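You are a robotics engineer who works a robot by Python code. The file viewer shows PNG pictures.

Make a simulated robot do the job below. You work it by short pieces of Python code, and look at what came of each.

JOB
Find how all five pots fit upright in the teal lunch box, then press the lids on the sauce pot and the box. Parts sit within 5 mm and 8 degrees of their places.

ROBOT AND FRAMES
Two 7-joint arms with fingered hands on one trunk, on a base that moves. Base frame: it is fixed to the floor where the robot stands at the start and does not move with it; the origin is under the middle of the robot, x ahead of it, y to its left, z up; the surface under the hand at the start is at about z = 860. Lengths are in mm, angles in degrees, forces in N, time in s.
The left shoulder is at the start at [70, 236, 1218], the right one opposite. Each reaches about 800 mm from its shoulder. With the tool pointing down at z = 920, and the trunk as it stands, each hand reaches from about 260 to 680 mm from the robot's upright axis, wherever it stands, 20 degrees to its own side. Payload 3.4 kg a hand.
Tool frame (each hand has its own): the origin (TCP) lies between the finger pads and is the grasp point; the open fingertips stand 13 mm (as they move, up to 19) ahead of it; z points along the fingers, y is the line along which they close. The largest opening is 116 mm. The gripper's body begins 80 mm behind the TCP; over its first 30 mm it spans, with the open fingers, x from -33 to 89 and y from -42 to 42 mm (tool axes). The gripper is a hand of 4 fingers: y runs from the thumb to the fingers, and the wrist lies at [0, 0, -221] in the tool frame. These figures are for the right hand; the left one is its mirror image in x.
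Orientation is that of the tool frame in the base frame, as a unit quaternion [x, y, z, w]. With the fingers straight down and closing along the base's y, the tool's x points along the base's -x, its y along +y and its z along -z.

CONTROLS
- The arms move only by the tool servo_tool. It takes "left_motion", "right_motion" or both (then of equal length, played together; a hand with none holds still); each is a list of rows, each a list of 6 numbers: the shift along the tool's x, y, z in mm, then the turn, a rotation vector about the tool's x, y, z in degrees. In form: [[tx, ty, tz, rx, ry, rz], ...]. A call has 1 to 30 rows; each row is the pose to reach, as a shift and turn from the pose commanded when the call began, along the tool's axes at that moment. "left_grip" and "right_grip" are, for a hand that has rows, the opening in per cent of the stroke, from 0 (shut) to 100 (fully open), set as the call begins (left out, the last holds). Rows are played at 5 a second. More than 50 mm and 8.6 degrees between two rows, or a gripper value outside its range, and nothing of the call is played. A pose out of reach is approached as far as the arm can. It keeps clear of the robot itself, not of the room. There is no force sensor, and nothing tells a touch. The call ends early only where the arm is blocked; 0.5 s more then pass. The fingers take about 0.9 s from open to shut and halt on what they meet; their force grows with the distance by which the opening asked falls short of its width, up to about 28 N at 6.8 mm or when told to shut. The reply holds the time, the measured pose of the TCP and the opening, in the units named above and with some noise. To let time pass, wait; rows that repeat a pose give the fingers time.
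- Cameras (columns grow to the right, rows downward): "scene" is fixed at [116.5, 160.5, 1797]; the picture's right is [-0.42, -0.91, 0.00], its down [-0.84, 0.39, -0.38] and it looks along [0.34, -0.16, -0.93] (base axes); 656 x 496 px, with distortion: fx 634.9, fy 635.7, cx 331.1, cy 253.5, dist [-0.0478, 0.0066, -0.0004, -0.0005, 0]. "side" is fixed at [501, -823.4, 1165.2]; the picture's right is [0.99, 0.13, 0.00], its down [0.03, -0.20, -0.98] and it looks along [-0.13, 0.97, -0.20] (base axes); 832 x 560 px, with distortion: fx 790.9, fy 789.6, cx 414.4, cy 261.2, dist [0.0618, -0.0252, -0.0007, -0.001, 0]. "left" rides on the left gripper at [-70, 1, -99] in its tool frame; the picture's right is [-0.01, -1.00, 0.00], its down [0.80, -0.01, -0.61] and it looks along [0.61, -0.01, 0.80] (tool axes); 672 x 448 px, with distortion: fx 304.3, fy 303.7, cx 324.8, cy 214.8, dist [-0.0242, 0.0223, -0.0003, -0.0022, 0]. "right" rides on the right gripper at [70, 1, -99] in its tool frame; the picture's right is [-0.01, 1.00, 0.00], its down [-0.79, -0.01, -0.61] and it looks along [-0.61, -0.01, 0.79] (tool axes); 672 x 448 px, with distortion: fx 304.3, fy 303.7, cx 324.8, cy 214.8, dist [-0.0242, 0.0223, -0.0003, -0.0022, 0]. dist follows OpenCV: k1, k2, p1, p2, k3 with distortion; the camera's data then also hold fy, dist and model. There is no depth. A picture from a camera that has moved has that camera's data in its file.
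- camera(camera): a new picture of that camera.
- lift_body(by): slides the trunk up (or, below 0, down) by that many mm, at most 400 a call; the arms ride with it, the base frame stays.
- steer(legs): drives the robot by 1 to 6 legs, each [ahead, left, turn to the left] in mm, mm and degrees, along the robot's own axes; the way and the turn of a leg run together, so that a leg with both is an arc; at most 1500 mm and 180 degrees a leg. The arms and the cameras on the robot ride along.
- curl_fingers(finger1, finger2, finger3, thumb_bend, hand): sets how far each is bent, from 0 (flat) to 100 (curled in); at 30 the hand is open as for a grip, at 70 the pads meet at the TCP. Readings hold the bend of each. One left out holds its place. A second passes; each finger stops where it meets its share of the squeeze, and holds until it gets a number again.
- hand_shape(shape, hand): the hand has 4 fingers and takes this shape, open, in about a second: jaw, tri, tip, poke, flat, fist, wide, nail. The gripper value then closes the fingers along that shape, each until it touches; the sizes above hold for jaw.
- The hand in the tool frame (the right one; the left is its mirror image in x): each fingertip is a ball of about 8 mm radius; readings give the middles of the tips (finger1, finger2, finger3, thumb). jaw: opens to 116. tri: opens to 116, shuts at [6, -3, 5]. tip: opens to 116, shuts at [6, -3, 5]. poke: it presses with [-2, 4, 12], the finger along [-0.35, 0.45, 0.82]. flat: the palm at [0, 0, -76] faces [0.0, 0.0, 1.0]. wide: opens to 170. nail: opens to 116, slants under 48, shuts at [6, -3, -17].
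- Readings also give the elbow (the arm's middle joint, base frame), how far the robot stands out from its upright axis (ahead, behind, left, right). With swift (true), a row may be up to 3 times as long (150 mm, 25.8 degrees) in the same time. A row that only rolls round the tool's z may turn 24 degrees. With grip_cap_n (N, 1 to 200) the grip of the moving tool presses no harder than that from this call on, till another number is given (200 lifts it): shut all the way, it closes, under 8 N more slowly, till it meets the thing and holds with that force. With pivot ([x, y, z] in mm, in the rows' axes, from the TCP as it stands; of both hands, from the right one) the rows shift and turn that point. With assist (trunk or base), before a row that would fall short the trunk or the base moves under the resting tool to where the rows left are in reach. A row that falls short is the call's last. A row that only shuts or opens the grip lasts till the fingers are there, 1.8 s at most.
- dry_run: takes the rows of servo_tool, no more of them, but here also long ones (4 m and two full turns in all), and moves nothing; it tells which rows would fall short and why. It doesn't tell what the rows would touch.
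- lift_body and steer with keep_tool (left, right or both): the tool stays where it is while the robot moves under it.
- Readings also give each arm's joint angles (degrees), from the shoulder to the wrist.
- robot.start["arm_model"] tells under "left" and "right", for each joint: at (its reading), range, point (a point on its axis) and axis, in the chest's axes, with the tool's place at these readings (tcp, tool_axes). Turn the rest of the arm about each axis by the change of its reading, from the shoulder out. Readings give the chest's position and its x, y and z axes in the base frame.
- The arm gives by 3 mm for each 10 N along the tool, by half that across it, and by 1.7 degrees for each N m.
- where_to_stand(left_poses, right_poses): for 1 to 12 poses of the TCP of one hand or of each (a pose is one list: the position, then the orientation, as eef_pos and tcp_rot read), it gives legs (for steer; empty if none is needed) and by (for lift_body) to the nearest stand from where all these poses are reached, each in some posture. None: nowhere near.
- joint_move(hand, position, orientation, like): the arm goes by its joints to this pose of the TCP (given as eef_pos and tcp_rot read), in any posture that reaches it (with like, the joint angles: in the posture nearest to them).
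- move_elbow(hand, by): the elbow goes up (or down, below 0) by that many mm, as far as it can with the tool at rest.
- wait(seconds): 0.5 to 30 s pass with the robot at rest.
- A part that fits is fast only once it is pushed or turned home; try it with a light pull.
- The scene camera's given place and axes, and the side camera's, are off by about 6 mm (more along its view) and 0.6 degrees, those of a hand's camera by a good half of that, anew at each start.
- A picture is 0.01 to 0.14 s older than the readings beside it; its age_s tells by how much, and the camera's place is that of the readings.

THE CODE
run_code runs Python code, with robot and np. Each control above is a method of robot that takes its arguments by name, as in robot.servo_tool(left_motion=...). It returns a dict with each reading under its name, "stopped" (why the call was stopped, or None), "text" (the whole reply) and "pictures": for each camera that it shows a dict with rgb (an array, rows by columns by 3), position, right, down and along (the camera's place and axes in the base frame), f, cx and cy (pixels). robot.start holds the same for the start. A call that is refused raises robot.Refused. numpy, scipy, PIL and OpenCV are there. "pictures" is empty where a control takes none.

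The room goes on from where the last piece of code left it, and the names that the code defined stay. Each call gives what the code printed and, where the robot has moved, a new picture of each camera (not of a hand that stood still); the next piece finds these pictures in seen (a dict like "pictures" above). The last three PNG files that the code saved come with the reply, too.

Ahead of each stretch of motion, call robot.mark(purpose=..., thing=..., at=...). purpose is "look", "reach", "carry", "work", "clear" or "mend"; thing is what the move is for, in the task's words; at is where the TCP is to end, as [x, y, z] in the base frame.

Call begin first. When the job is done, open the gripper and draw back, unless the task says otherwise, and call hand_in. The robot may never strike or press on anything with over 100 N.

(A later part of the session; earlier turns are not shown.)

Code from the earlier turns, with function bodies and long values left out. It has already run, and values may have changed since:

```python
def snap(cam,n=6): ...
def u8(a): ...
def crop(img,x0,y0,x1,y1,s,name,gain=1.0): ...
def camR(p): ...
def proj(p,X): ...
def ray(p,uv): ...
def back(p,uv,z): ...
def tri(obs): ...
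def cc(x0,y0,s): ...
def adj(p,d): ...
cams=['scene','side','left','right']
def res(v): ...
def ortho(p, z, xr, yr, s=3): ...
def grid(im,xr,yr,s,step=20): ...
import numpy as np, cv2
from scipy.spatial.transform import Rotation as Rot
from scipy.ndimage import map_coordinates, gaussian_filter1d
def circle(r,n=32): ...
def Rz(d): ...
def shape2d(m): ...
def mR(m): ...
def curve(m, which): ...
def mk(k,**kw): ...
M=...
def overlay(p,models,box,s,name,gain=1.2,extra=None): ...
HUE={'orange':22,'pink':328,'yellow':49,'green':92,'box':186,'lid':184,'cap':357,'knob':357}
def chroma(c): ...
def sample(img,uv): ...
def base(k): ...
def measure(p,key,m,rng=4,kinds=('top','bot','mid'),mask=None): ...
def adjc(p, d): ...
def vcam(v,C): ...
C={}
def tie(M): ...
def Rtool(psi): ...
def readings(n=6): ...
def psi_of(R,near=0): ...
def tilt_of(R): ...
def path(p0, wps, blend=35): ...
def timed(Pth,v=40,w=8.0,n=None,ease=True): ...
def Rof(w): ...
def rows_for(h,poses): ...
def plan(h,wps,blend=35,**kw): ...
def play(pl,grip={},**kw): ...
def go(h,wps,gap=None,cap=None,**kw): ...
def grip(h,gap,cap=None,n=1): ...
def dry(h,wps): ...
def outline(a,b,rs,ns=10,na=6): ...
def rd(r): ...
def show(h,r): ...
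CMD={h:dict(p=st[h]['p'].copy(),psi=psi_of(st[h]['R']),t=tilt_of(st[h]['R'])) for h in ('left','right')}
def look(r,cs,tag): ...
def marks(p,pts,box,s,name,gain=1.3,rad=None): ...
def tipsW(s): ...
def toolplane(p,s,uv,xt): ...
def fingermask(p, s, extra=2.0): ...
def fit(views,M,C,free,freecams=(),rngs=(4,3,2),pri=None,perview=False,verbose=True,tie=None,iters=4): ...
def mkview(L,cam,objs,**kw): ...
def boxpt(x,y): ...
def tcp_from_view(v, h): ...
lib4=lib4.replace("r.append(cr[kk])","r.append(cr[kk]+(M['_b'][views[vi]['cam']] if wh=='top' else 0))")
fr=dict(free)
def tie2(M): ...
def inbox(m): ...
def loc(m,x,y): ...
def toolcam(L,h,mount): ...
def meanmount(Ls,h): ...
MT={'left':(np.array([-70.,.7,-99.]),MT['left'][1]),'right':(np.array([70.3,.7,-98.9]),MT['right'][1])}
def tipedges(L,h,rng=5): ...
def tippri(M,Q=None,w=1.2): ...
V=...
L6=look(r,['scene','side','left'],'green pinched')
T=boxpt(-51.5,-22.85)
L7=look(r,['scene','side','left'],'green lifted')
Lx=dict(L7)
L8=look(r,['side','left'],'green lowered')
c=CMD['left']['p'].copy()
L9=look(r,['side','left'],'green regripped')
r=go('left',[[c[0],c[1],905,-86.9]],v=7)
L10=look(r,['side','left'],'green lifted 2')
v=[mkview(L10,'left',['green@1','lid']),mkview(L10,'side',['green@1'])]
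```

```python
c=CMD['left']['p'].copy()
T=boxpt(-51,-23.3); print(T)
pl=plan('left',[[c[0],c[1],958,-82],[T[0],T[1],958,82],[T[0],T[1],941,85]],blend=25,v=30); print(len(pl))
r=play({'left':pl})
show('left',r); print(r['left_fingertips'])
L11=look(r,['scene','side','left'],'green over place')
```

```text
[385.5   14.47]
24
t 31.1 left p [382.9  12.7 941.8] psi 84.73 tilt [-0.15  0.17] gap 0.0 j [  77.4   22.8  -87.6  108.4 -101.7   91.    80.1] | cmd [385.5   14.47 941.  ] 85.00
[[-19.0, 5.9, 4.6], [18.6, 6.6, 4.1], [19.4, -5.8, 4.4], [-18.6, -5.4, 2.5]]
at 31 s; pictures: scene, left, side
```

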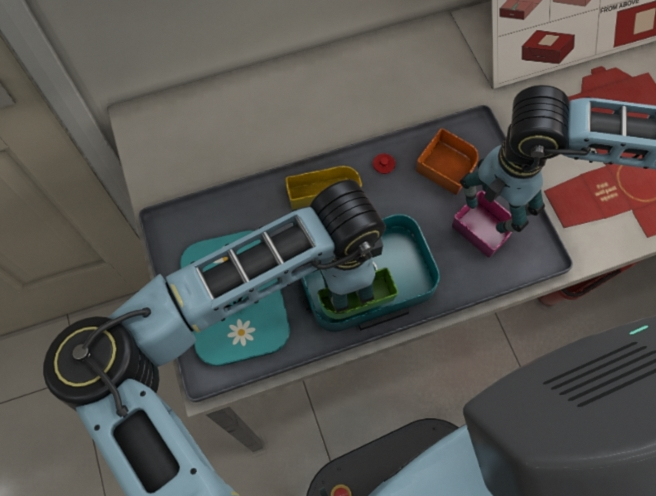

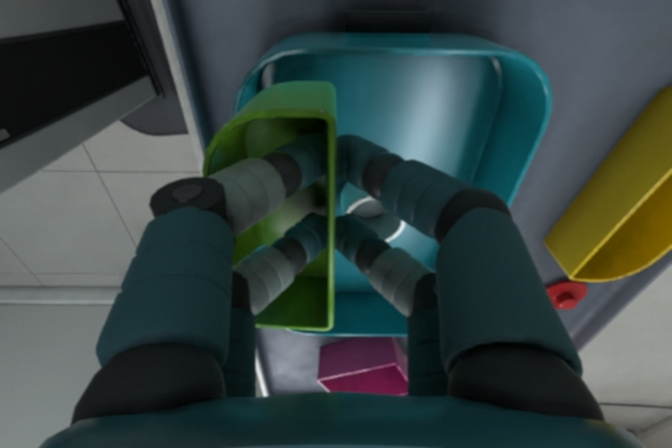

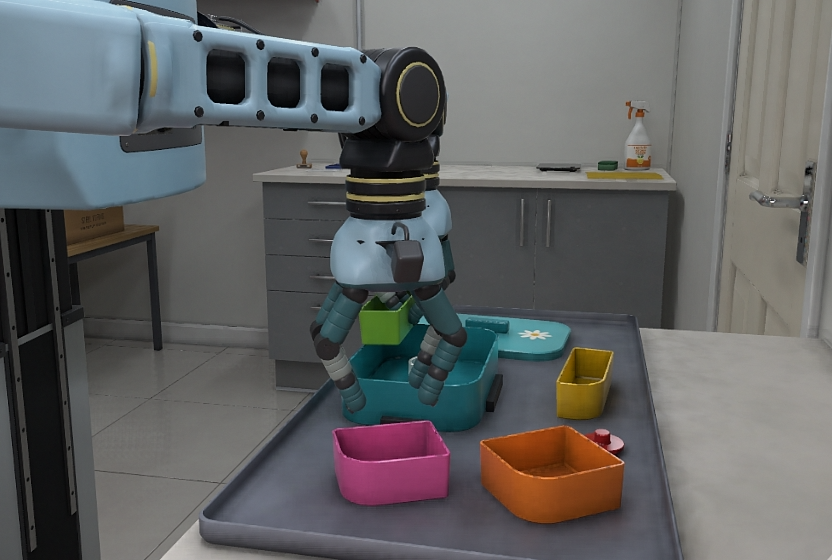

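```python
lib5=r'''
def curve(m,which):
    P,N=shape2d(m); R=mR(m)
    if which=='v':
        L=np.vstack([np.c_[P-f*m.get('tp',0)*.5*N,np.full(len(P),-f*m['h'])] for f in (.2,.4,.6,.8)]); N=np.vstack([N]*4)
    else:
        off,dz={'top':(0,0),'mid':(-m['w']/2,0),'in':(-m['w'],0),'bot':(-m.get('tp',0),-m['h'])}[which]
        L=np.c_[P+off*N,np.full(len(P),dz)]
    return L@R.T+[m['x'],m['y'],m['z']], np.c_[N,np.zeros(len(N))]@R.T
def measure(p,key,m,rng=4,kinds=('top','bot','mid'),mask=None):
    out=[];img=p['rgb'].astype(np.float32);H,W=img.shape[:2];name=base(key)
    ss=np.arange(-rng-4,rng+4.01,.25); Rc=camR(p)
    if name not in('box','lid','sauce'): mask=None
    for wh in kinds:
        X,N=curve(m,wh); v=p['position']-X; cz=-v@Rc.T; dist=np.linalg.norm(v,axis=1)
        v/=dist[:,None]; fac=(v*N).sum(1); up=mR(m)[:,2]
        T=np.cross(up,N) if wh!='v' else np.tile(up,(len(X),1))
        uv=proj(p,X); t=proj(p,X+T*.5)-uv; t/=np.linalg.norm(t,axis=1)[:,None]+1e-9
        n=np.c_[t[:,1],-t[:,0]]; n*=np.sign(((proj(p,X+N*.5)-uv)*n).sum(1))[:,None]
        close=dist/p['f']<.62
        if wh=='top': sel=fac<0.02
        elif wh=='bot': sel=fac>0.06
        elif wh=='mid': sel=(fac>0.12)&~close
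        elif wh=='in': sel=(fac>-0.01)&close
        else:
            F=fac.reshape(4,-1); sel=np.zeros_like(F,bool)
            for a in range(4):
                for i in range(F.shape[1]):
                    if F[a,i]*F[a,i-1]<0: sel[a,i if abs(F[a,i])<abs(F[a,i-1]) else i-1]=True
            sel=sel.ravel()&(np.abs(v@up)<.9)
        sel&=(cz[:,2]>20)&(np.abs(cz[:,0])<1.3*cz[:,2])&(np.abs(cz[:,1])<1.0*cz[:,2])&(uv[:,0]>7)&(uv[:,0]<W-7)&(uv[:,1]>7)&(uv[:,1]<H-7)
        for i in np.nonzero(sel)[0]:
            if mask is not None and mask[int(uv[i,1]),int(uv[i,0])]: continue
            pts=uv[i]+ss[:,None]*n[i]
            c=(sample(img,pts)+sample(img,pts+t[i]*1.2)+sample(img,pts-t[i]*1.2))/3
            ch=chroma(c); lum=c.mean(1); win=np.abs(ss)<=rng
            if name in HUE:
                hd=np.array([np.cos(np.radians(HUE[name])),np.sin(np.radians(HUE[name]))]); f=ch@hd
                hok=lambda j:(f[j]>12) and f[j]/np.linalg.norm(ch[j])>.93
            else:
                f=lum-1.0*np.linalg.norm(ch,axis=1); hok=lambda j:np.linalg.norm(ch[j])<22
            if wh=='mid':
                g=-gaussian_filter1d(lum,3.5,order=2)*16; j=np.argmax(np.where(win,g,-1e9))
                if g[j]<2.0 or not hok(j) or not hok(j-8) or not hok(j+8) or abs(ss[j])>=rng: continue
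            elif wh=='in':
                g=gaussian_filter1d(lum,2.5,order=1)*4; j=np.argmax(np.where(win,g,-1e9))
                if g[j]<5 or not hok(j+7) or not hok(j-7) or abs(ss[j])>=rng: continue
            else:
                g=-gaussian_filter1d(f,2.5,order=1)*4; j=np.argmax(np.where(win,g,-1e9))
                if abs(ss[j])>=rng or g[j]<4 or not hok(j-7): continue
                if name in HUE and (f[j+12]>.5*f[j-7]): continue
            s0=ss[j]+.25*.5*(g[j-1]-g[j+1])/(g[j-1]-2*g[j]+g[j+1])
            out.append((wh,i,uv[i]+s0*n[i],n[i]))
    return out
def boxframe(X):
    b=M['box']; return (np.atleast_2d(X)-[b['x'],b['y'],b['z']])@Rz(b['yaw'])
def sdf(m,X,inner=False):
    # signed distance of points to the outline of m (level model)
    P,N=shape2d(m); P=P-(m['w'] if inner else 0)*N; q=((np.atleast_2d(X)-[m['x'],m['y'],m['z']])@Rz(m['yaw']))[:,:2]
    return ((q[:,None]-P[None])*N[None]).sum(2).max(1)
def report(k,others=()):
    m=M[k]; b=M['box']; tl=Rz(b['yaw']).T@mR(m)[:,2]
    print(k,'in box',inbox(m),'up vec in box (deg)',np.degrees(tl[:2]))
    for wh in ('top','bot'):
        X,_=curve(m,wh); q=boxframe(X); lx=b['a']/2-b['w']; ly=b['b']/2-b['w']
        print('  ',wh,'x[%.1f %.1f] y[%.1f %.1f] z[%.1f %.1f]'%(q[:,0].min(),q[:,0].max(),q[:,1].min(),q[:,1].max(),X[:,2].min(),X[:,2].max()),'walls +-%.1f +-%.1f'%(lx,ly),'gap box %.1f'%(-sdf(b,X,True).max()),' '.join('%s %.1f'%(o,sdf(M[o],X).min()) for o in others))
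'''
exec(lib5)
lib4=lib4.replace("for wh in ('top','bot','mid'):","for wh in ('top','bot','mid','in','v'):").replace("KINDS.get(base(k),('top','bot','mid'))","KINDS.get(base(k),('top','bot','mid','in','v'))").replace("{'bot':.5,'mid':.7,'top':1}","{'bot':.5,'mid':.7,'top':1,'in':.8,'v':1}").replace("'sauce':('top','bot')","'sauce':('top','bot','in','v')"); exec(lib4)
def moved(m,s0,s1):
    dR=s1['R']@s0['R'].T; p=dR@(np.array([m['x'],m['y'],m['z']])-s0['p'])+s1['p']; R=dR@mR(m); yaw=np.degrees(np.arctan2(R[1,0],R[0,0]))
    t=np.degrees(Rot.from_matrix(R@Rz(yaw).T).as_rotvec()); return dict(m,x=p[0],y=p[1],z=p[2],yaw=yaw+t[2],tx=t[0],ty=t[1])
def camhand(L,h):
    p=L[h]; R=camR(p).T@camR(dict(right=MT[h][1][0],down=MT[h][1][1],along=MT[h][1][2])); return dict(R=R,p=p['position']-R@MT[h][0])
M['green@2']=moved(M['green@1'],camhand(L10,'left'),camhand(L11,'left'))
v=[mkview(L11,'left',['green@2','box','yellow','pink','sauce@b']),mkview(L11,'side',['green@2']),mkview(L11,'scene',['green@2'])]
V+=v+[mkview(L6,'left',['lid'])]
for k in ['orange','pink','yellow','green']: M[k]['w']=2.5
def tie(M):
    for k in ['pink','yellow','green']:
        for a in ['z','h','tp','R','w','r']: M[k][a]=M['orange'][a]
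fr['orange']=['x','y','yaw','a','b','z','h','tp','R','w','r']; fr['box']=['x','y','yaw','a','b','z','h','tp','R','w']; fr['sauce']=['x','y','z','a','h','w']; fr['green@2']=['x','y','z','yaw','tx','ty']
G,_=fit(V,M,C,fr,cams,tie=tie2,perview=True,rngs=(5,3,2),pri=tippri)
report('green@2',['sauce@b']); print(inbox(M['sauce@b']),camhand(L11,'left')['p'],tcp_from_view(v[0],'left')[0])
overlay(vcam(v[0],C),[M[k] for k in v[0]['objs']],(170,10,600,360),3.5,'a.png',1.5,extra=np.array(v[0]['pts']))
overlay(vcam(v[1],C),[M['green@2']],(330,270,450,370),10,'b.png',1.5,extra=np.array(v[1]['pts']))
overlay(vcam(v[2],C),[M['green@2'],M['box']],(290,220,450,340),8,'c.png',1.5,extra=np.array(v[2]['pts']))
```

```text
orange x=527.12(0.46) y=-248.63(0.53) yaw=-149.13(0.18) a=83.76(0.27) b=78.70(0.30) z=901.26(0.73) h=35.43(0.18) tp=1.78(0.15) R=27.87(0.35) w=2.32(0.11) r=5.67(0.22)
pink x=401.78(0.47) y=-246.82(0.52) yaw=-159.32(0.20) a=83.52(0.27) b=68.83(0.27)
yellow x=570.68(0.36) y=-37.65(0.40) yaw=-101.59(0.13) a=119.07(0.32) b=43.68(0.21)
green x=615.81(0.49) y=125.04(0.52) yaw=-86.86(0.18) a=109.18(0.36) b=43.58(0.22)
box x=403.97(0.34) y=-37.98(0.37) yaw=-94.81(0.12) a=198.05(0.43) b=137.37(0.34) z=910.27(0.73) h=44.22(0.49) tp=0.07(0.23) R=32.52(0.38) w=1.96(0.20)
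lid x=460.03(0.50) y=164.59(0.49) yaw=-10.13(0.16) a=203.22(0.54) b=144.46(0.40) z=875.07(0.76) R=36.04(0.73)
sauce x=512.95(0.35) y=-133.22(0.41) z=893.54(0.75) a=38.00(0.18) h=27.07(0.41) w=2.75(0.14)
cap x=576.01(0.44) y=-152.92(0.48) z=870.65(0.78) a=37.45(0.26)
_b scene=0.12(0.09) side=0.01(0.12) left=0.26(0.13) right=0.20(0.12)
sauce@h x=403.30(0.49) y=-32.93(0.77) z=913.50(0.84)
sauce@b x=405.26(0.36) y=-34.07(0.45) z=897.40(0.75)
_t r=7.97(0.23)
green@2 x=360.94(0.42) y=1.93(0.45) z=954.93(0.79) yaw=85.69(0.27) tx=0.00(0.33) ty=-3.17(0.42)
scene [  4.36  -1.94 -10.83   0.17  -0.02  -0.33]
side [ 0.47  0.86 -4.06  0.29 -0.22 -0.06]
left [-1.04 -0.44  0.93  0.05 -0.44 -0.15]
right [ 2.53 -0.22 -0.54 -0.19  0.26 -0.16]
 view 0 scene 683 med 0.14 
 view 1 side 600 med 0.14 
 view 2 left 377 med 0.16 [ 0.19 -0.14  0.35  0.01  0.02 -0.01]
 view 3 right 416 med 0.11 [ 0.79 -0.36 -0.28  0.02  0.06  0.03]
 view 4 right 304 med 0.14 [ 0.62 -0.05 -0.17 -0.07 -0.02 -0.03]
 view 5 right 178 med 0.20 [0.47 0.3  1.03 0.   0.06 0.03]
 view 6 right 116 med 0.10 [-0.26  0.44 -0.57 -0.02 -0.01 -0.01]
 view 7 side 14 med 0.16 
 view 8 right 116 med 0.12 [ 0.33 -0.24  0.39  0.06  0.05 -0.03]
 view 9 right 263 med 0.13 [ 0.62 -0.49  0.01  0.01  0.01 -0.01]
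 view 10 left 120 med 0.34 [-0.64  0.15 -0.41 -0.04 -0.06 -0.11]
 view 11 scene 140 med 0.16 
 view 12 side 14 med 0.25 
 view 13 left 240 med 0.19 [ 0.96  0.75  0.09 -0.    0.03  0.1 ]
 view 14 side 54 med 0.22 
 view 15 scene 32 med 0.20 
 view 16 left 19 med 0.21 [-0.33 -0.13 -0.04  0.   -0.04 -0.02]
green@2 in box [-36.15 -46.23  44.66   0.5 ] up vec in box (deg) [ 0.27 -3.16]
   top x[-90.9 18.6] y[-68.2 -24.1] z[953.5 956.3] walls +-97.1 +-66.7 gap box -1.5 sauce@b 6.4
   bot x[-89.3 16.6] y[-64.5 -23.9] z[918.2 920.9] walls +-97.1 +-66.7 gap box 2.3 sauce@b 6.2
[ -4.     0.96 -12.87   4.81] [380.9   13.26 941.2 ] [383.88  11.96 942.18]
at 31 s; pictures: a.png, b.png, c.png
```

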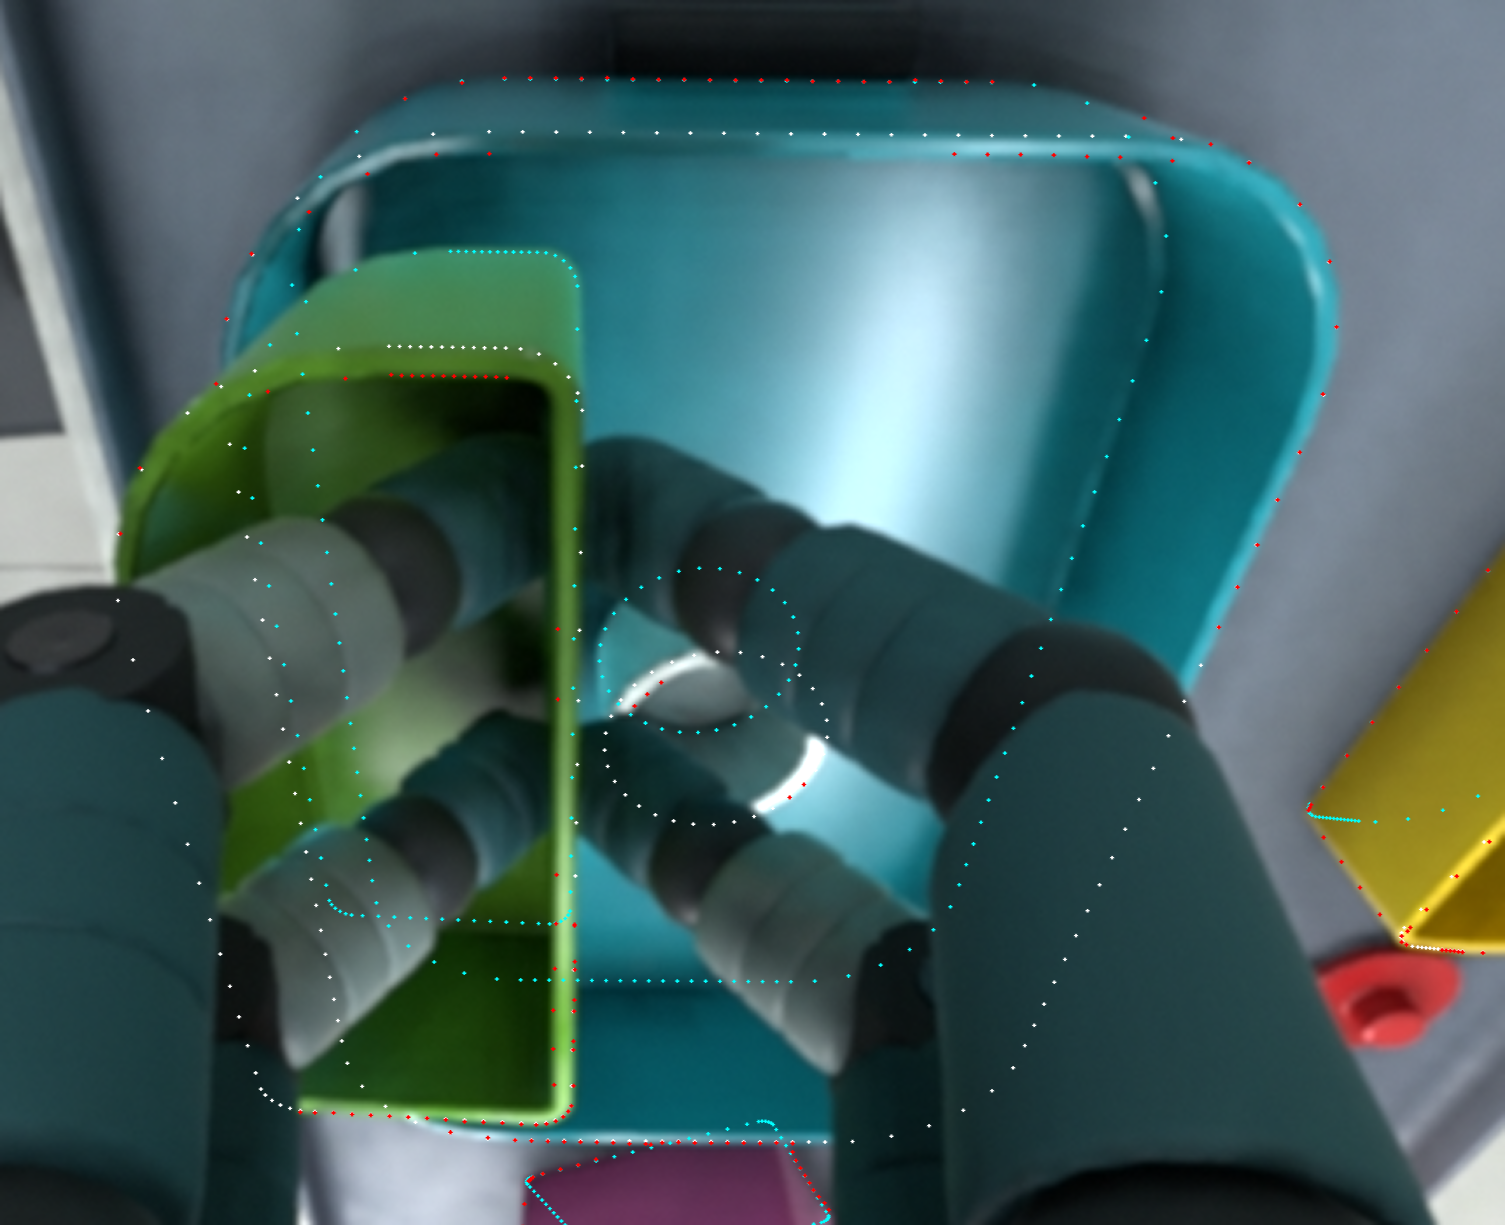

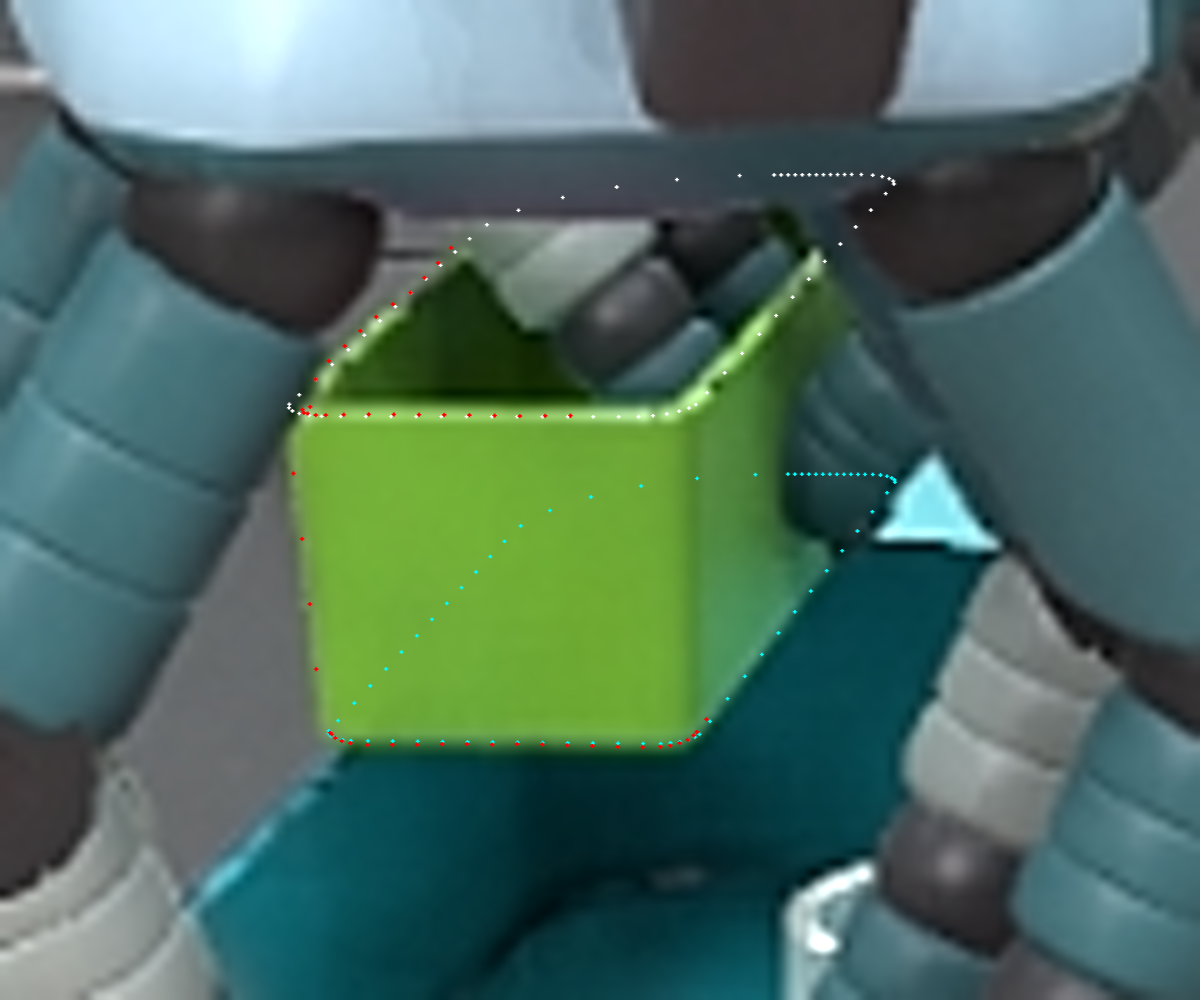

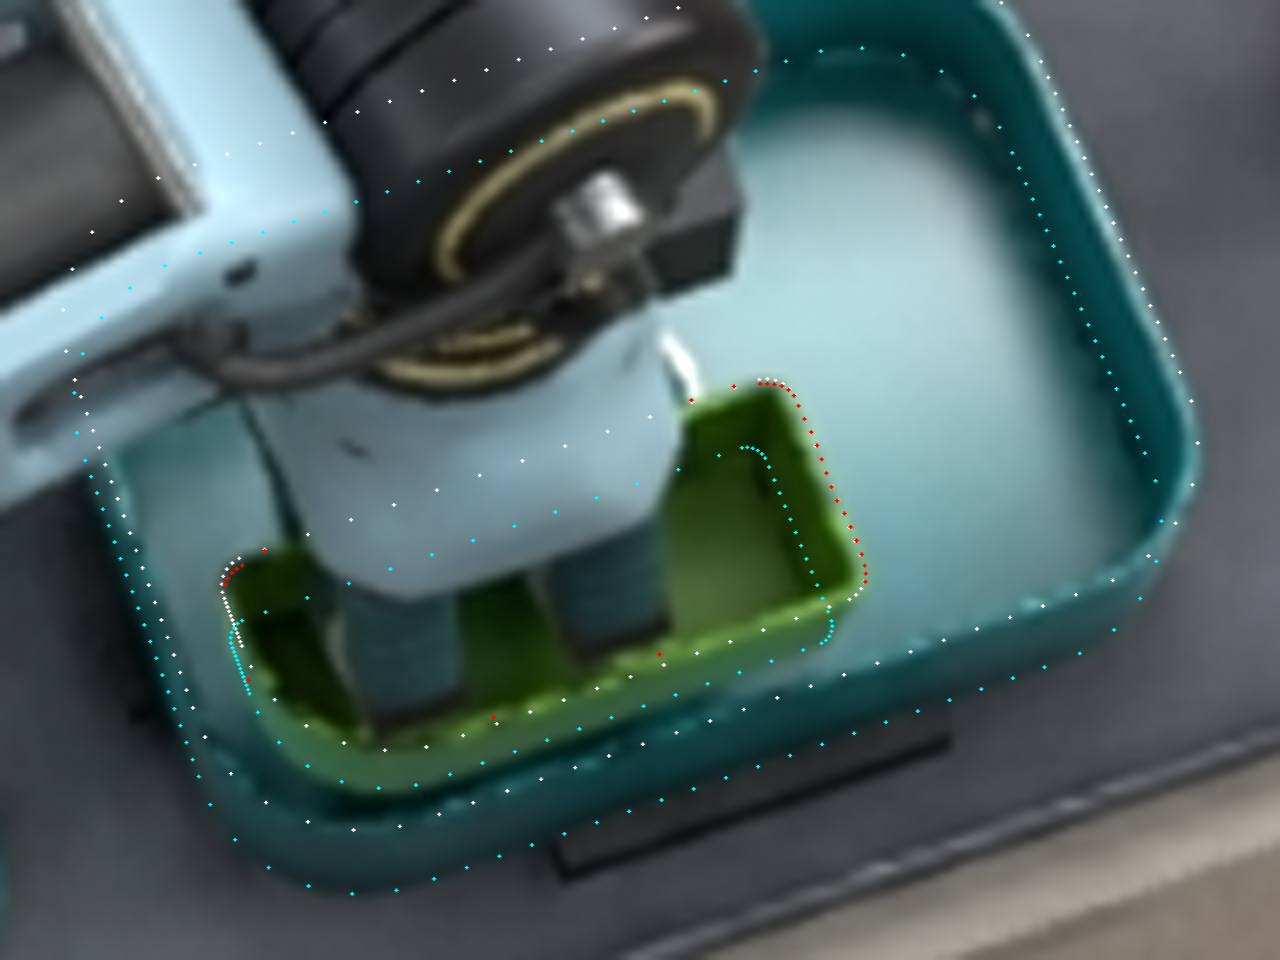

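```python
def handfit(v,h):
    # true hand pose from a fitted view of its own camera
    q=vcam(v,C); t=adjc(dict(position=MT[h][0],right=MT[h][1][0],down=MT[h][1][1],along=MT[h][1][2]),C[h])
    R=camR(q).T@camR(t); return dict(R=R,p=q['position']-R@t['position'])
def aim(h,hand,m,tgt,k=.3):
    dR=mR(tgt)@mR(m).T; p=dR@(hand['p']-[m['x'],m['y'],m['z']])+[tgt['x'],tgt['y'],tgt['z']]; R=dR@hand['R']
    p=p+k*(CMD[h]['p']-hand['p']); return [*p,psi_of(R,CMD[h]['psi']),*tilt_of(R)]
def slot(m,x,y,z,dyaw):
    p=boxpt(x,y); return dict(m,x=p[0],y=p[1],z=z,yaw=M['box']['yaw']+dyaw,tx=0.,ty=0.)
hd=handfit(v[0],'left'); print(hd['p'],psi_of(hd['R']),tilt_of(hd['R']))
w=aim('left',hd,M['green@2'],slot(M['green'],-40.3,-43.0,940,180)); print(np.round(w,2))
mid=list(w); mid[2]=CMD['left']['p'][2]-4
r=go('left',[mid,w],v=6,blend=4)
show('left',r)
L12=look(r,['scene','side','left'],'green entering')
def refit(L,h,key,prev,prevhand,objs,extra=('side','scene'),rngs=(5,3,2),fixed=()):
    hn=camhand(L,h); M[key]=moved(M[prev],prevhand,hn)
    v=[mkview(L,h,[key]+objs)]+[mkview(L,c,[key]) for c in extra]
    fit(v,M,C,{key:[a for a in ['x','y','z','yaw','tx','ty'] if a not in fixed]},perview=True,rngs=rngs); return v
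v=refit(L12,'left','green@3','green@2',hd,['box','yellow','sauce@b'])
hd=handfit(v[0],'left'); print(hd['p'],psi_of(hd['R']),tilt_of(hd['R']))
report('green@3',['sauce@b'])
overlay(vcam(v[0],C),[M[k] for k in v[0]['objs']],(170,10,600,360),3.5,'a.png',1.5,extra=np.array(v[0]['pts']))
overlay(vcam(v[1],C),[M['green@3']],(330,280,450,380),10,'b.png',1.5,extra=np.array(v[1]['pts']))
```

```text
[381.88  12.52 941.58] 84.91410455952739 [-0.16  0.18]
[385.85  16.79 925.34  84.43  -0.13   3.35]
t 32.5 left p [383.2  15.3 927. ] psi 84.33 tilt [-0.09  3.17] gap 0.0 j [  75.8   22.4  -88.2  105.2 -100.7   90.2   77. ] | cmd [385.85  16.79 925.34] 84.43
green@3 x=362.40(0.16) y=3.71(0.15) z=940.19(0.18) yaw=85.15(0.15) tx=0.11(0.16) ty=-0.22(0.43)
 view 0 left 165 med 0.24 [ 0.51  1.7   0.52 -0.03  0.02 -0.06]
 view 1 side 60 med 0.25 
 view 2 scene 35 med 0.14 
[382.81  14.15 925.78] 84.42544234593589 [-0.01  3.11]
green@3 in box [-38.05 -44.92  29.93  -0.03] up vec in box (deg) [ 0.13 -0.2 ]
   top x[-92.6 16.6] y[-66.7 -23.1] z[940.0 940.4] walls +-97.1 +-66.7 gap box -0.0 sauce@b 5.2
   bot x[-90.9 14.7] y[-64.8 -24.8] z[904.6 905.0] walls +-97.1 +-66.7 gap box 1.9 sauce@b 6.9
at 32 s; pictures: scene, left, side, a.png, b.png
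```

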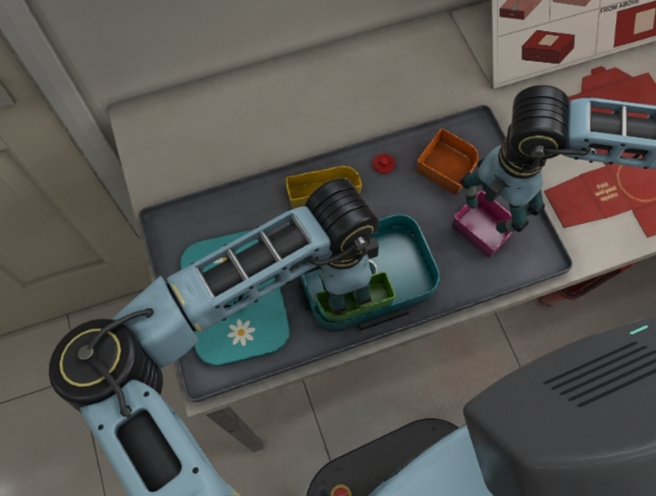

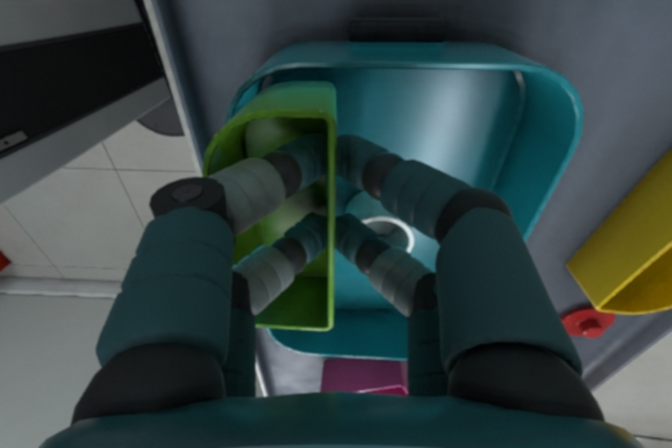

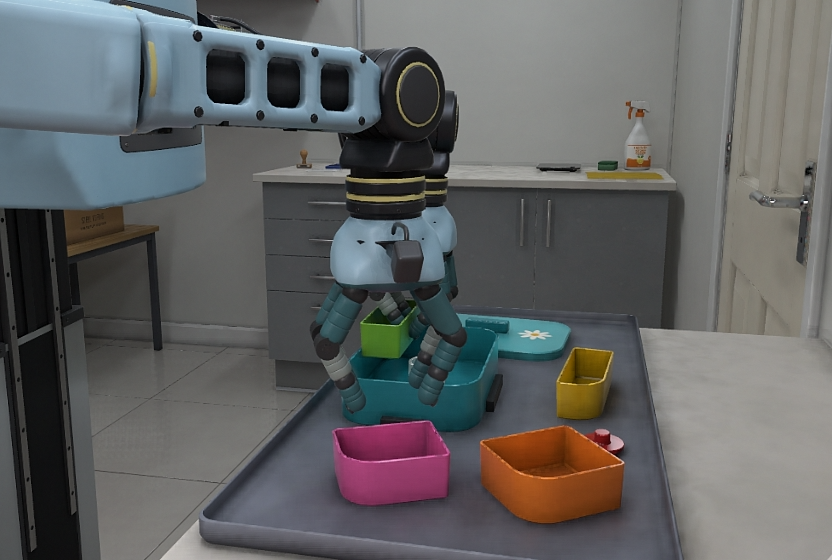

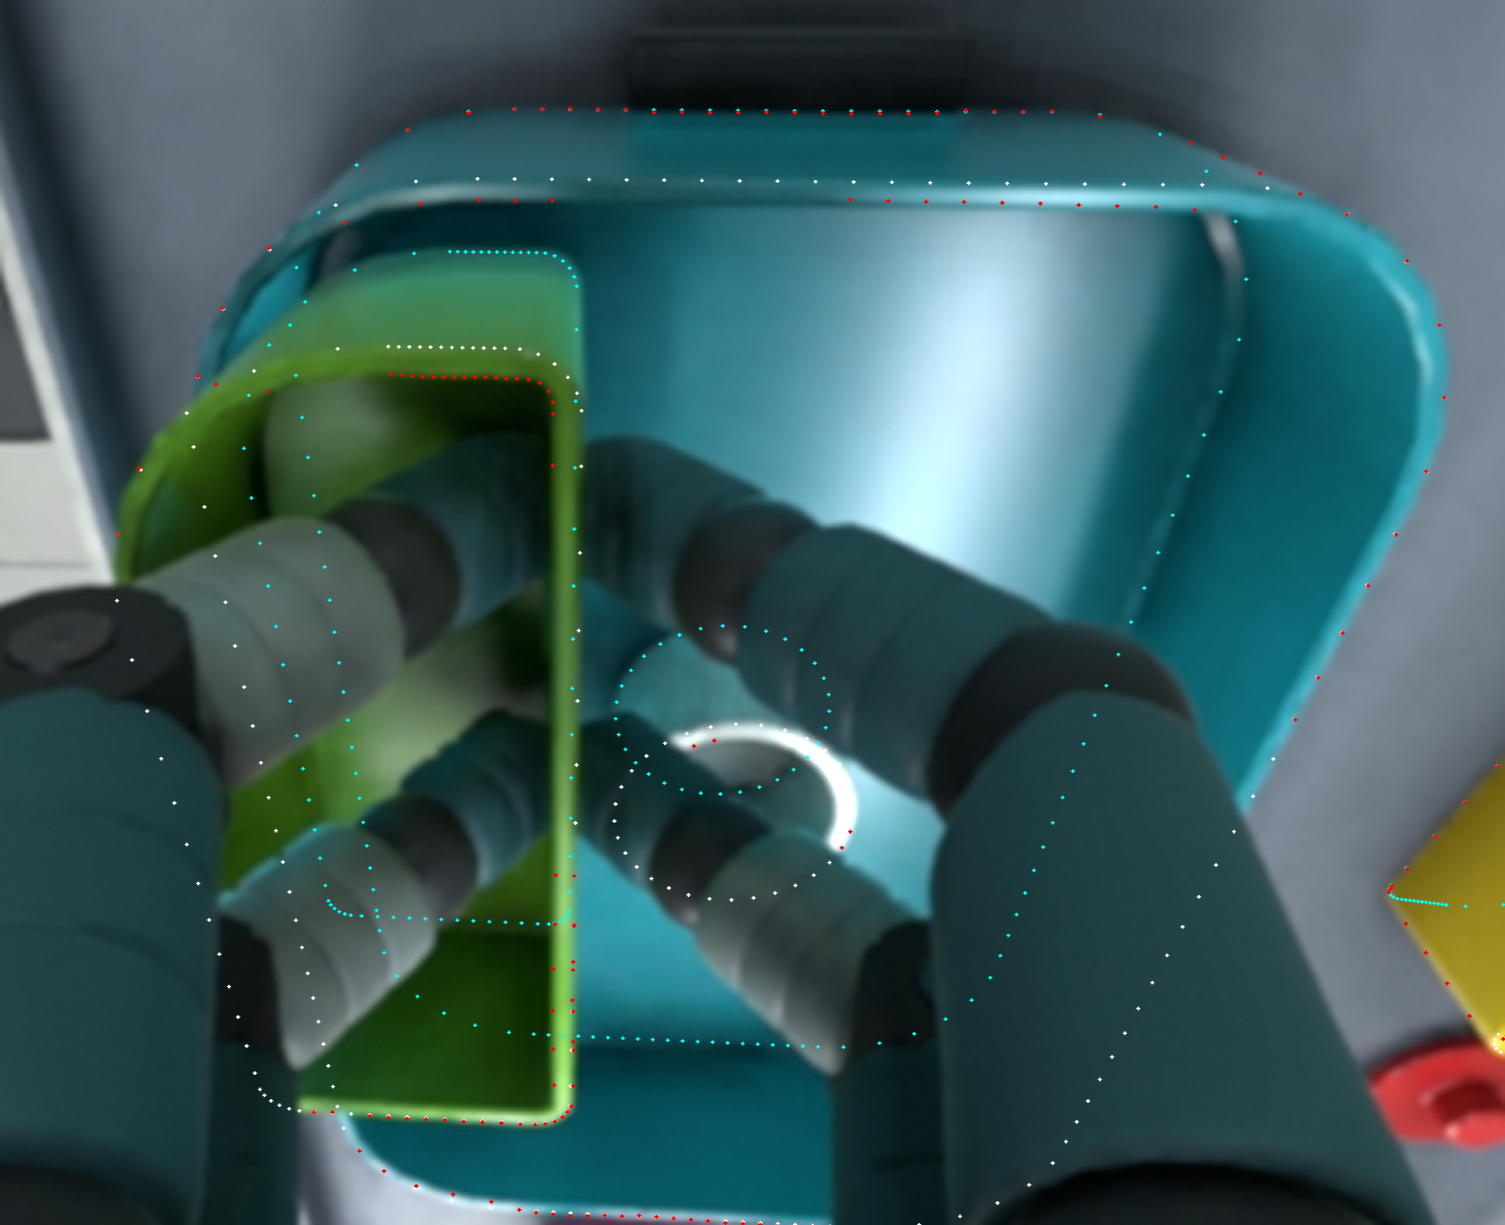

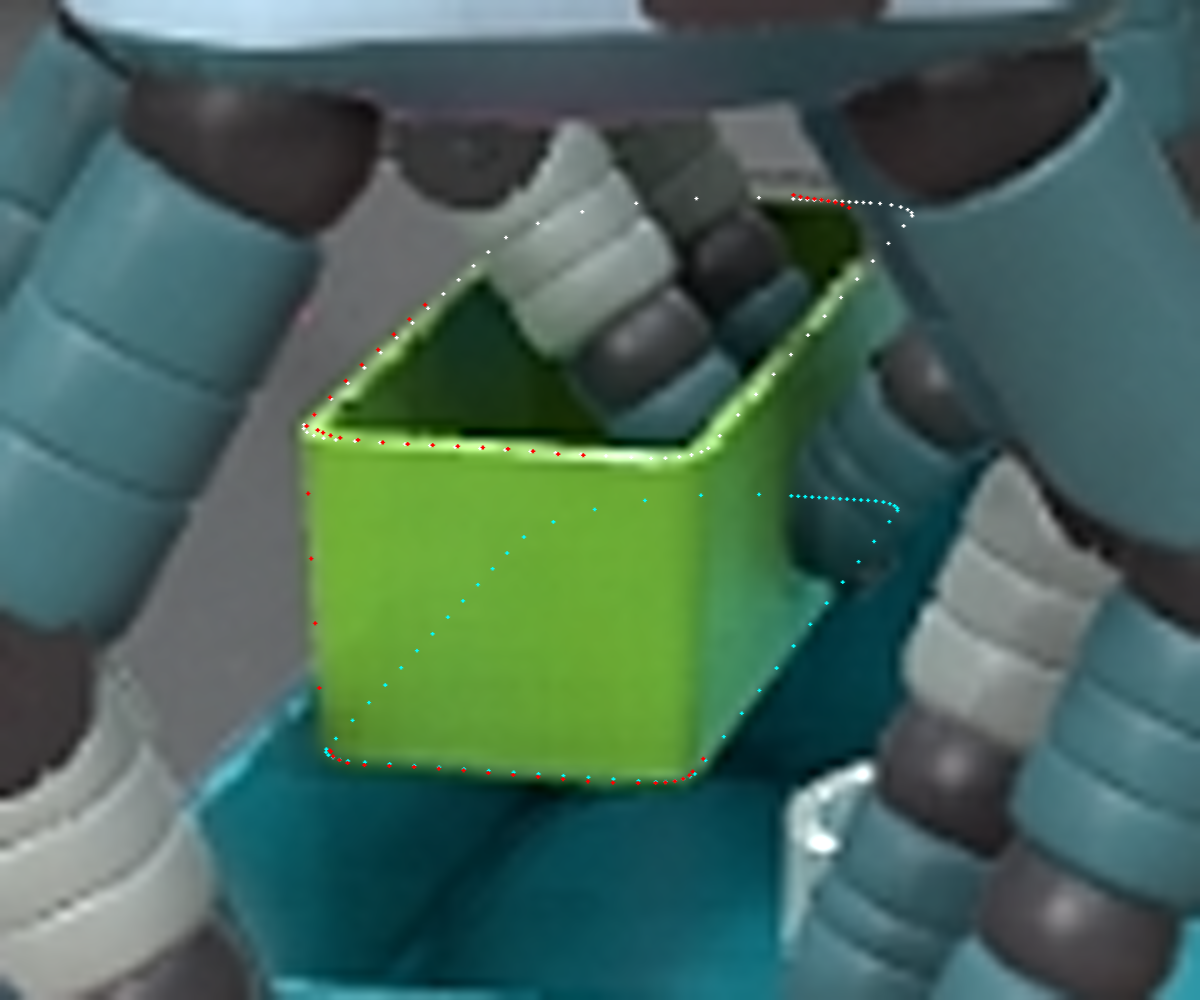

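```python
w=aim('left',hd,M['green@3'],slot(M['green'],-40.7,-43.3,904.6,180),k=.9); print(np.round(w,2))
mid=list(w); mid[2]=CMD['left']['p'][2]-10
r=go('left',[mid,w],v=8,blend=4)
show('left',r)
L13=look(r,['scene','side','left'],'green down')
v=refit(L13,'left','green@4','green@3',hd,['box','yellow','sauce@b'])
hd=handfit(v[0],'left'); print(hd['p'],psi_of(hd['R']),tilt_of(hd['R']))
report('green@4',['sauce@b'])
overlay(vcam(v[0],C),[M[k] for k in v[0]['objs']],(150,10,640,400),3,'a.png',1.5,extra=np.array(v[0]['pts']))
overlay(vcam(v[1],C),[M['green@4']],(330,300,450,400),10,'b.png',1.5,extra=np.array(v[1]['pts']))
```

```text
[387.33  19.01 889.7   84.46  -0.12   3.33]
t 34.2 left p [385.2  17.2 891.4] psi 84.33 tilt [0.08 3.16] gap 0.0 j [  72.8   22.4  -91.   103.1 -104.3   86.7   75.7] | cmd [387.33  19.01 889.7 ] 84.46
green@4 x=363.66(0.13) y=6.08(0.31) z=903.78(1.11) yaw=85.17(0.16) tx=-1.76(1.27) ty=0.46(0.54)
 view 0 left 118 med 0.21 [ 0.32  0.49  0.93  0.   -0.    0.01]
 view 1 side 2 med 0.41 
 view 2 scene 29 med 0.13 
[383.89  16.35 891.01] 84.45646117083982 [0.1  3.21]
green@4 in box [-40.52 -43.87  -6.48  -0.02] up vec in box (deg) [-1.79  0.31]
   top x[-95.1 14.1] y[-65.7 -22.1] z[902.0 905.6] walls +-97.1 +-66.7 gap box 0.9 sauce@b 4.0
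   bot x[-92.2 13.4] y[-64.1 -24.0] z[866.6 870.1] walls +-97.1 +-66.7 gap box 2.6 sauce@b 6.0
at 34 s; pictures: scene, left, side, a.png, b.png
```

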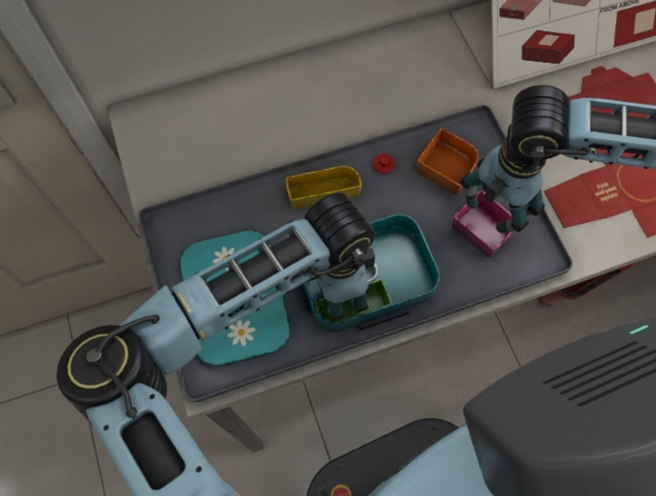

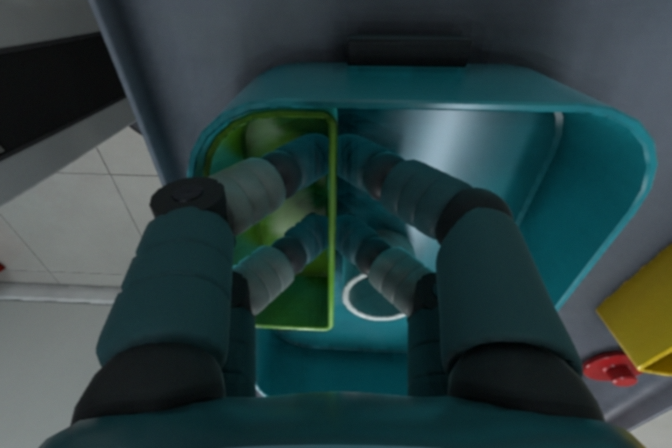

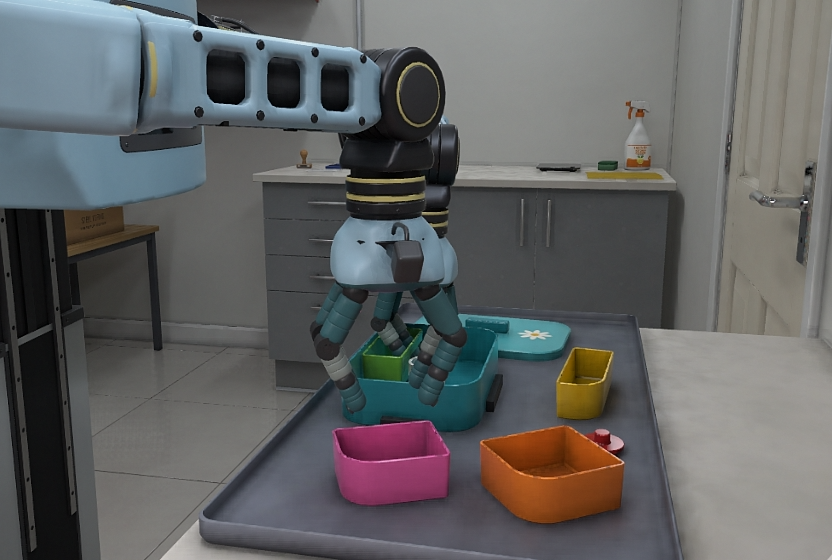

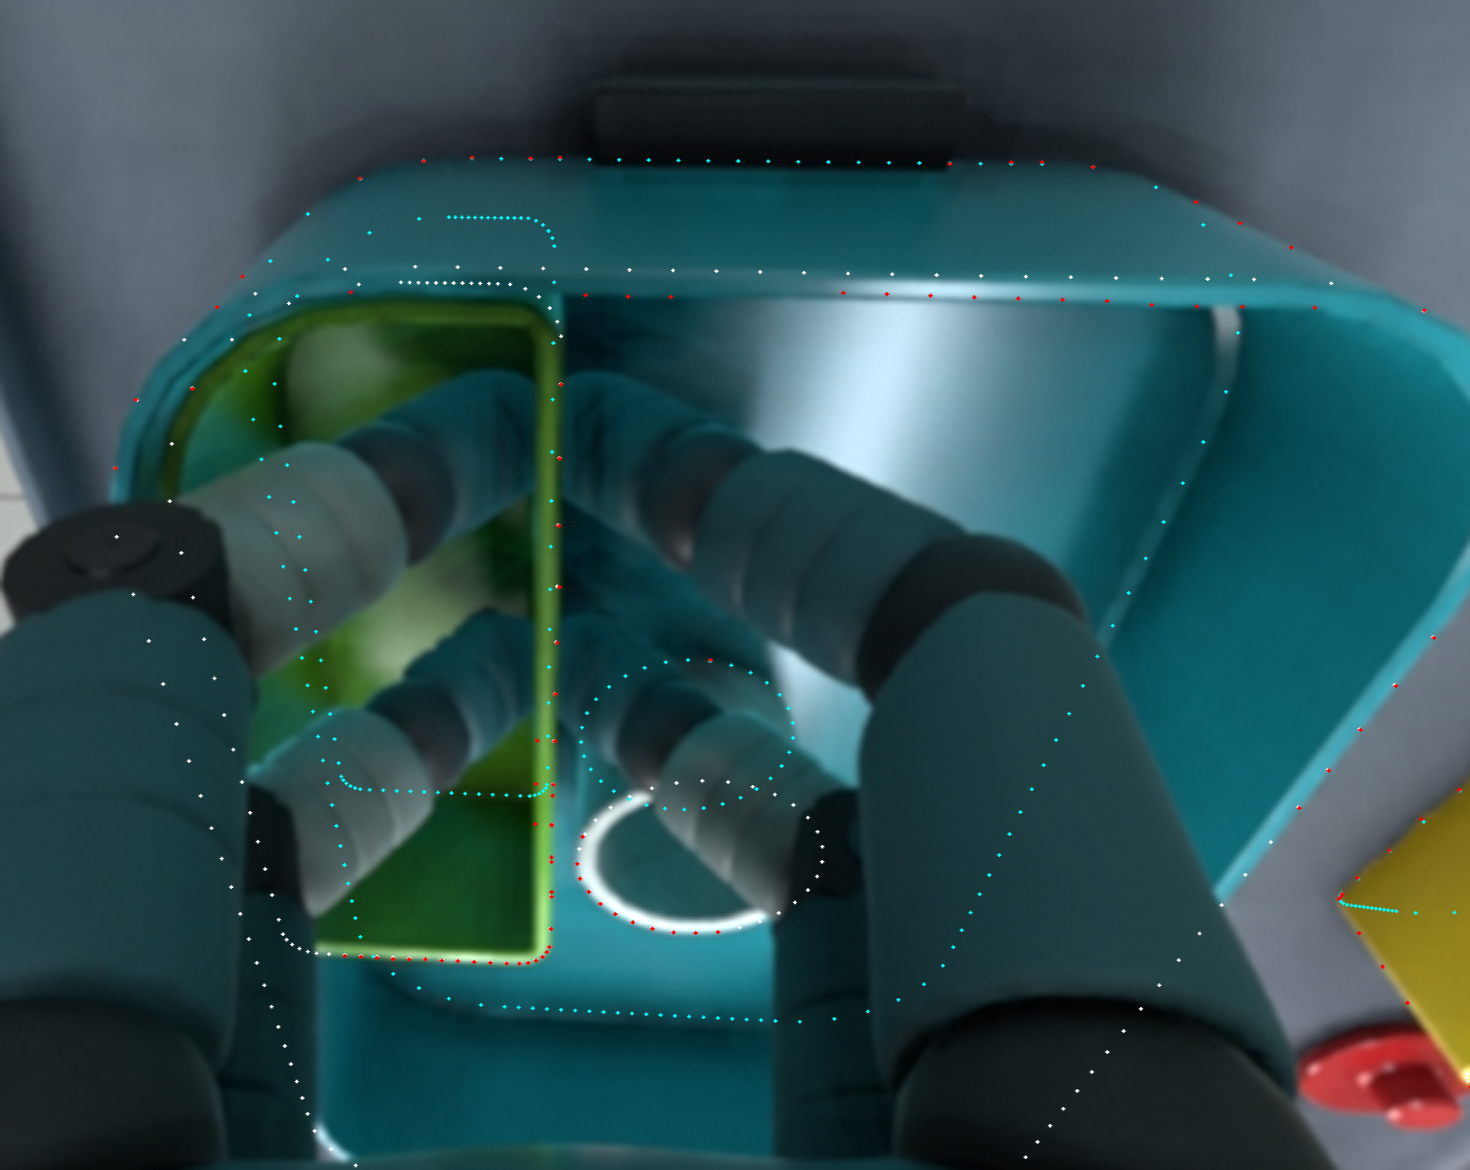

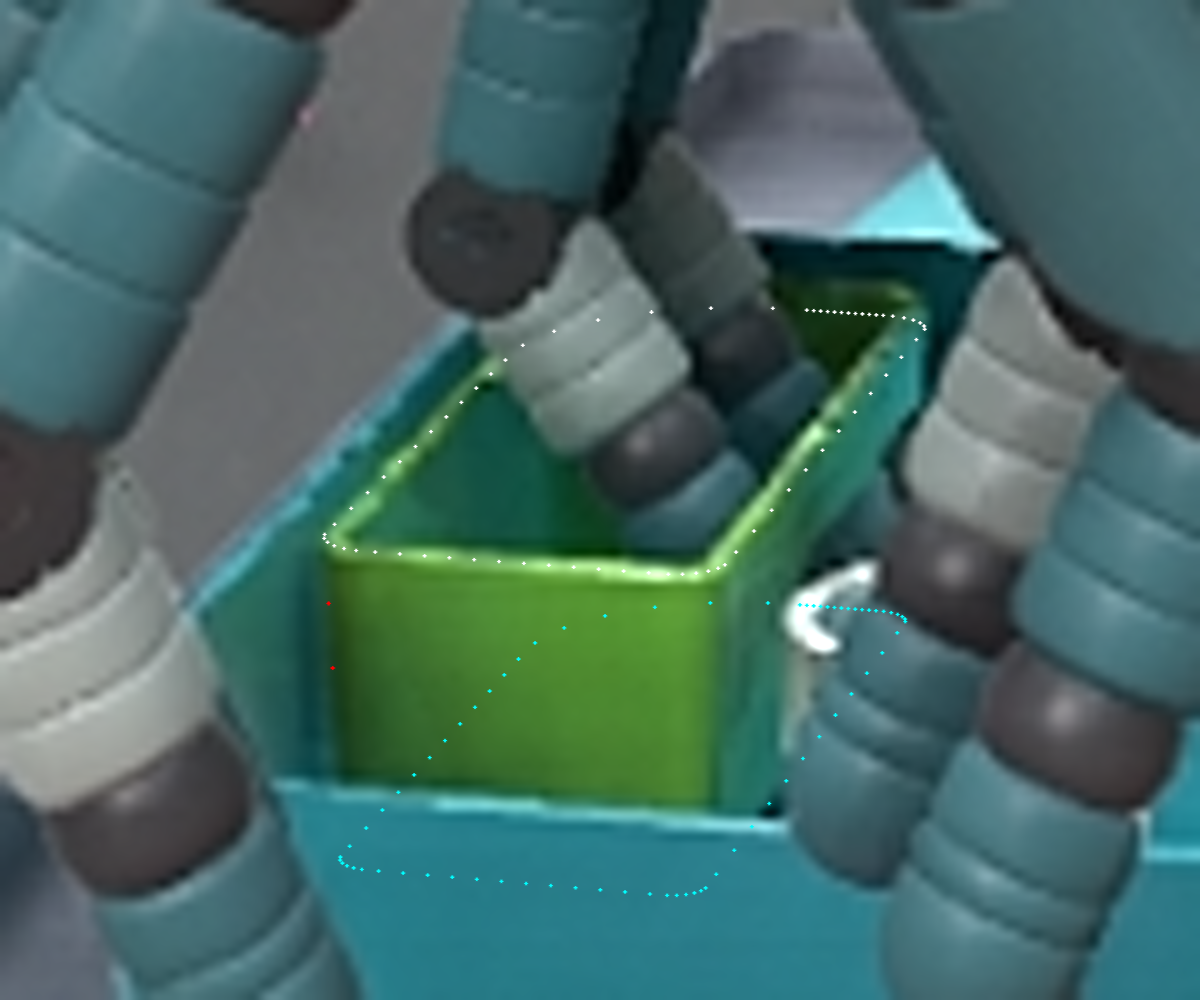

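```python
robot.mark(purpose='clear',thing='green pot',at=[465,255,1010])
r=grip('left',9)
c=CMD['left']; p=c['p']
r=go('left',[[p[0]+1.5,p[1],965,c['psi'],*c['t']],[465,255,1010,-10]],blend=30,v=36)
show('left',r)
robot.mark(purpose='reach',thing='pink pot',at=[401,-246,905])
r=robot.curl_fingers(finger1=0,finger2=0,finger3=0,thumb_bend=0,hand='right')
show('right',r); print(r['right_fingertips'],r['right_bend'])
L14=look(r,['scene','side','right'],'flat fingers')
crop(L14['side']['rgb'],290,270,480,470,6,'a.png',1.5)
```

```text
t 39.8 left p [ 463.5  256.3 1012. ] psi -9.98 tilt [0.01 0.11] gap 9.6 j [ 83.   59.3 -79.1 106.8 -92.2  95.6 -53. ] | cmd [ 465.  255. 1010.] -10.00
t 42.1 right p [ 399.2 -246.1  949.4] psi 110.27 tilt [-0.07 -0.09] gap 126.4 j [ 77.1  67.3 -85.  122.2 -98.1  86.7  34.6] | cmd [ 400.94 -246.04  950.  ] 110.50
[[19.5, 61.7, 2.2], [-19.1, 61.8, 1.9], [-18.9, -63.7, 2.2], [17.6, -79.1, -2.3]] [33.0, 33.0, 32.0, 31.0]
at 42 s; pictures: scene, right, left, side, a.png
```

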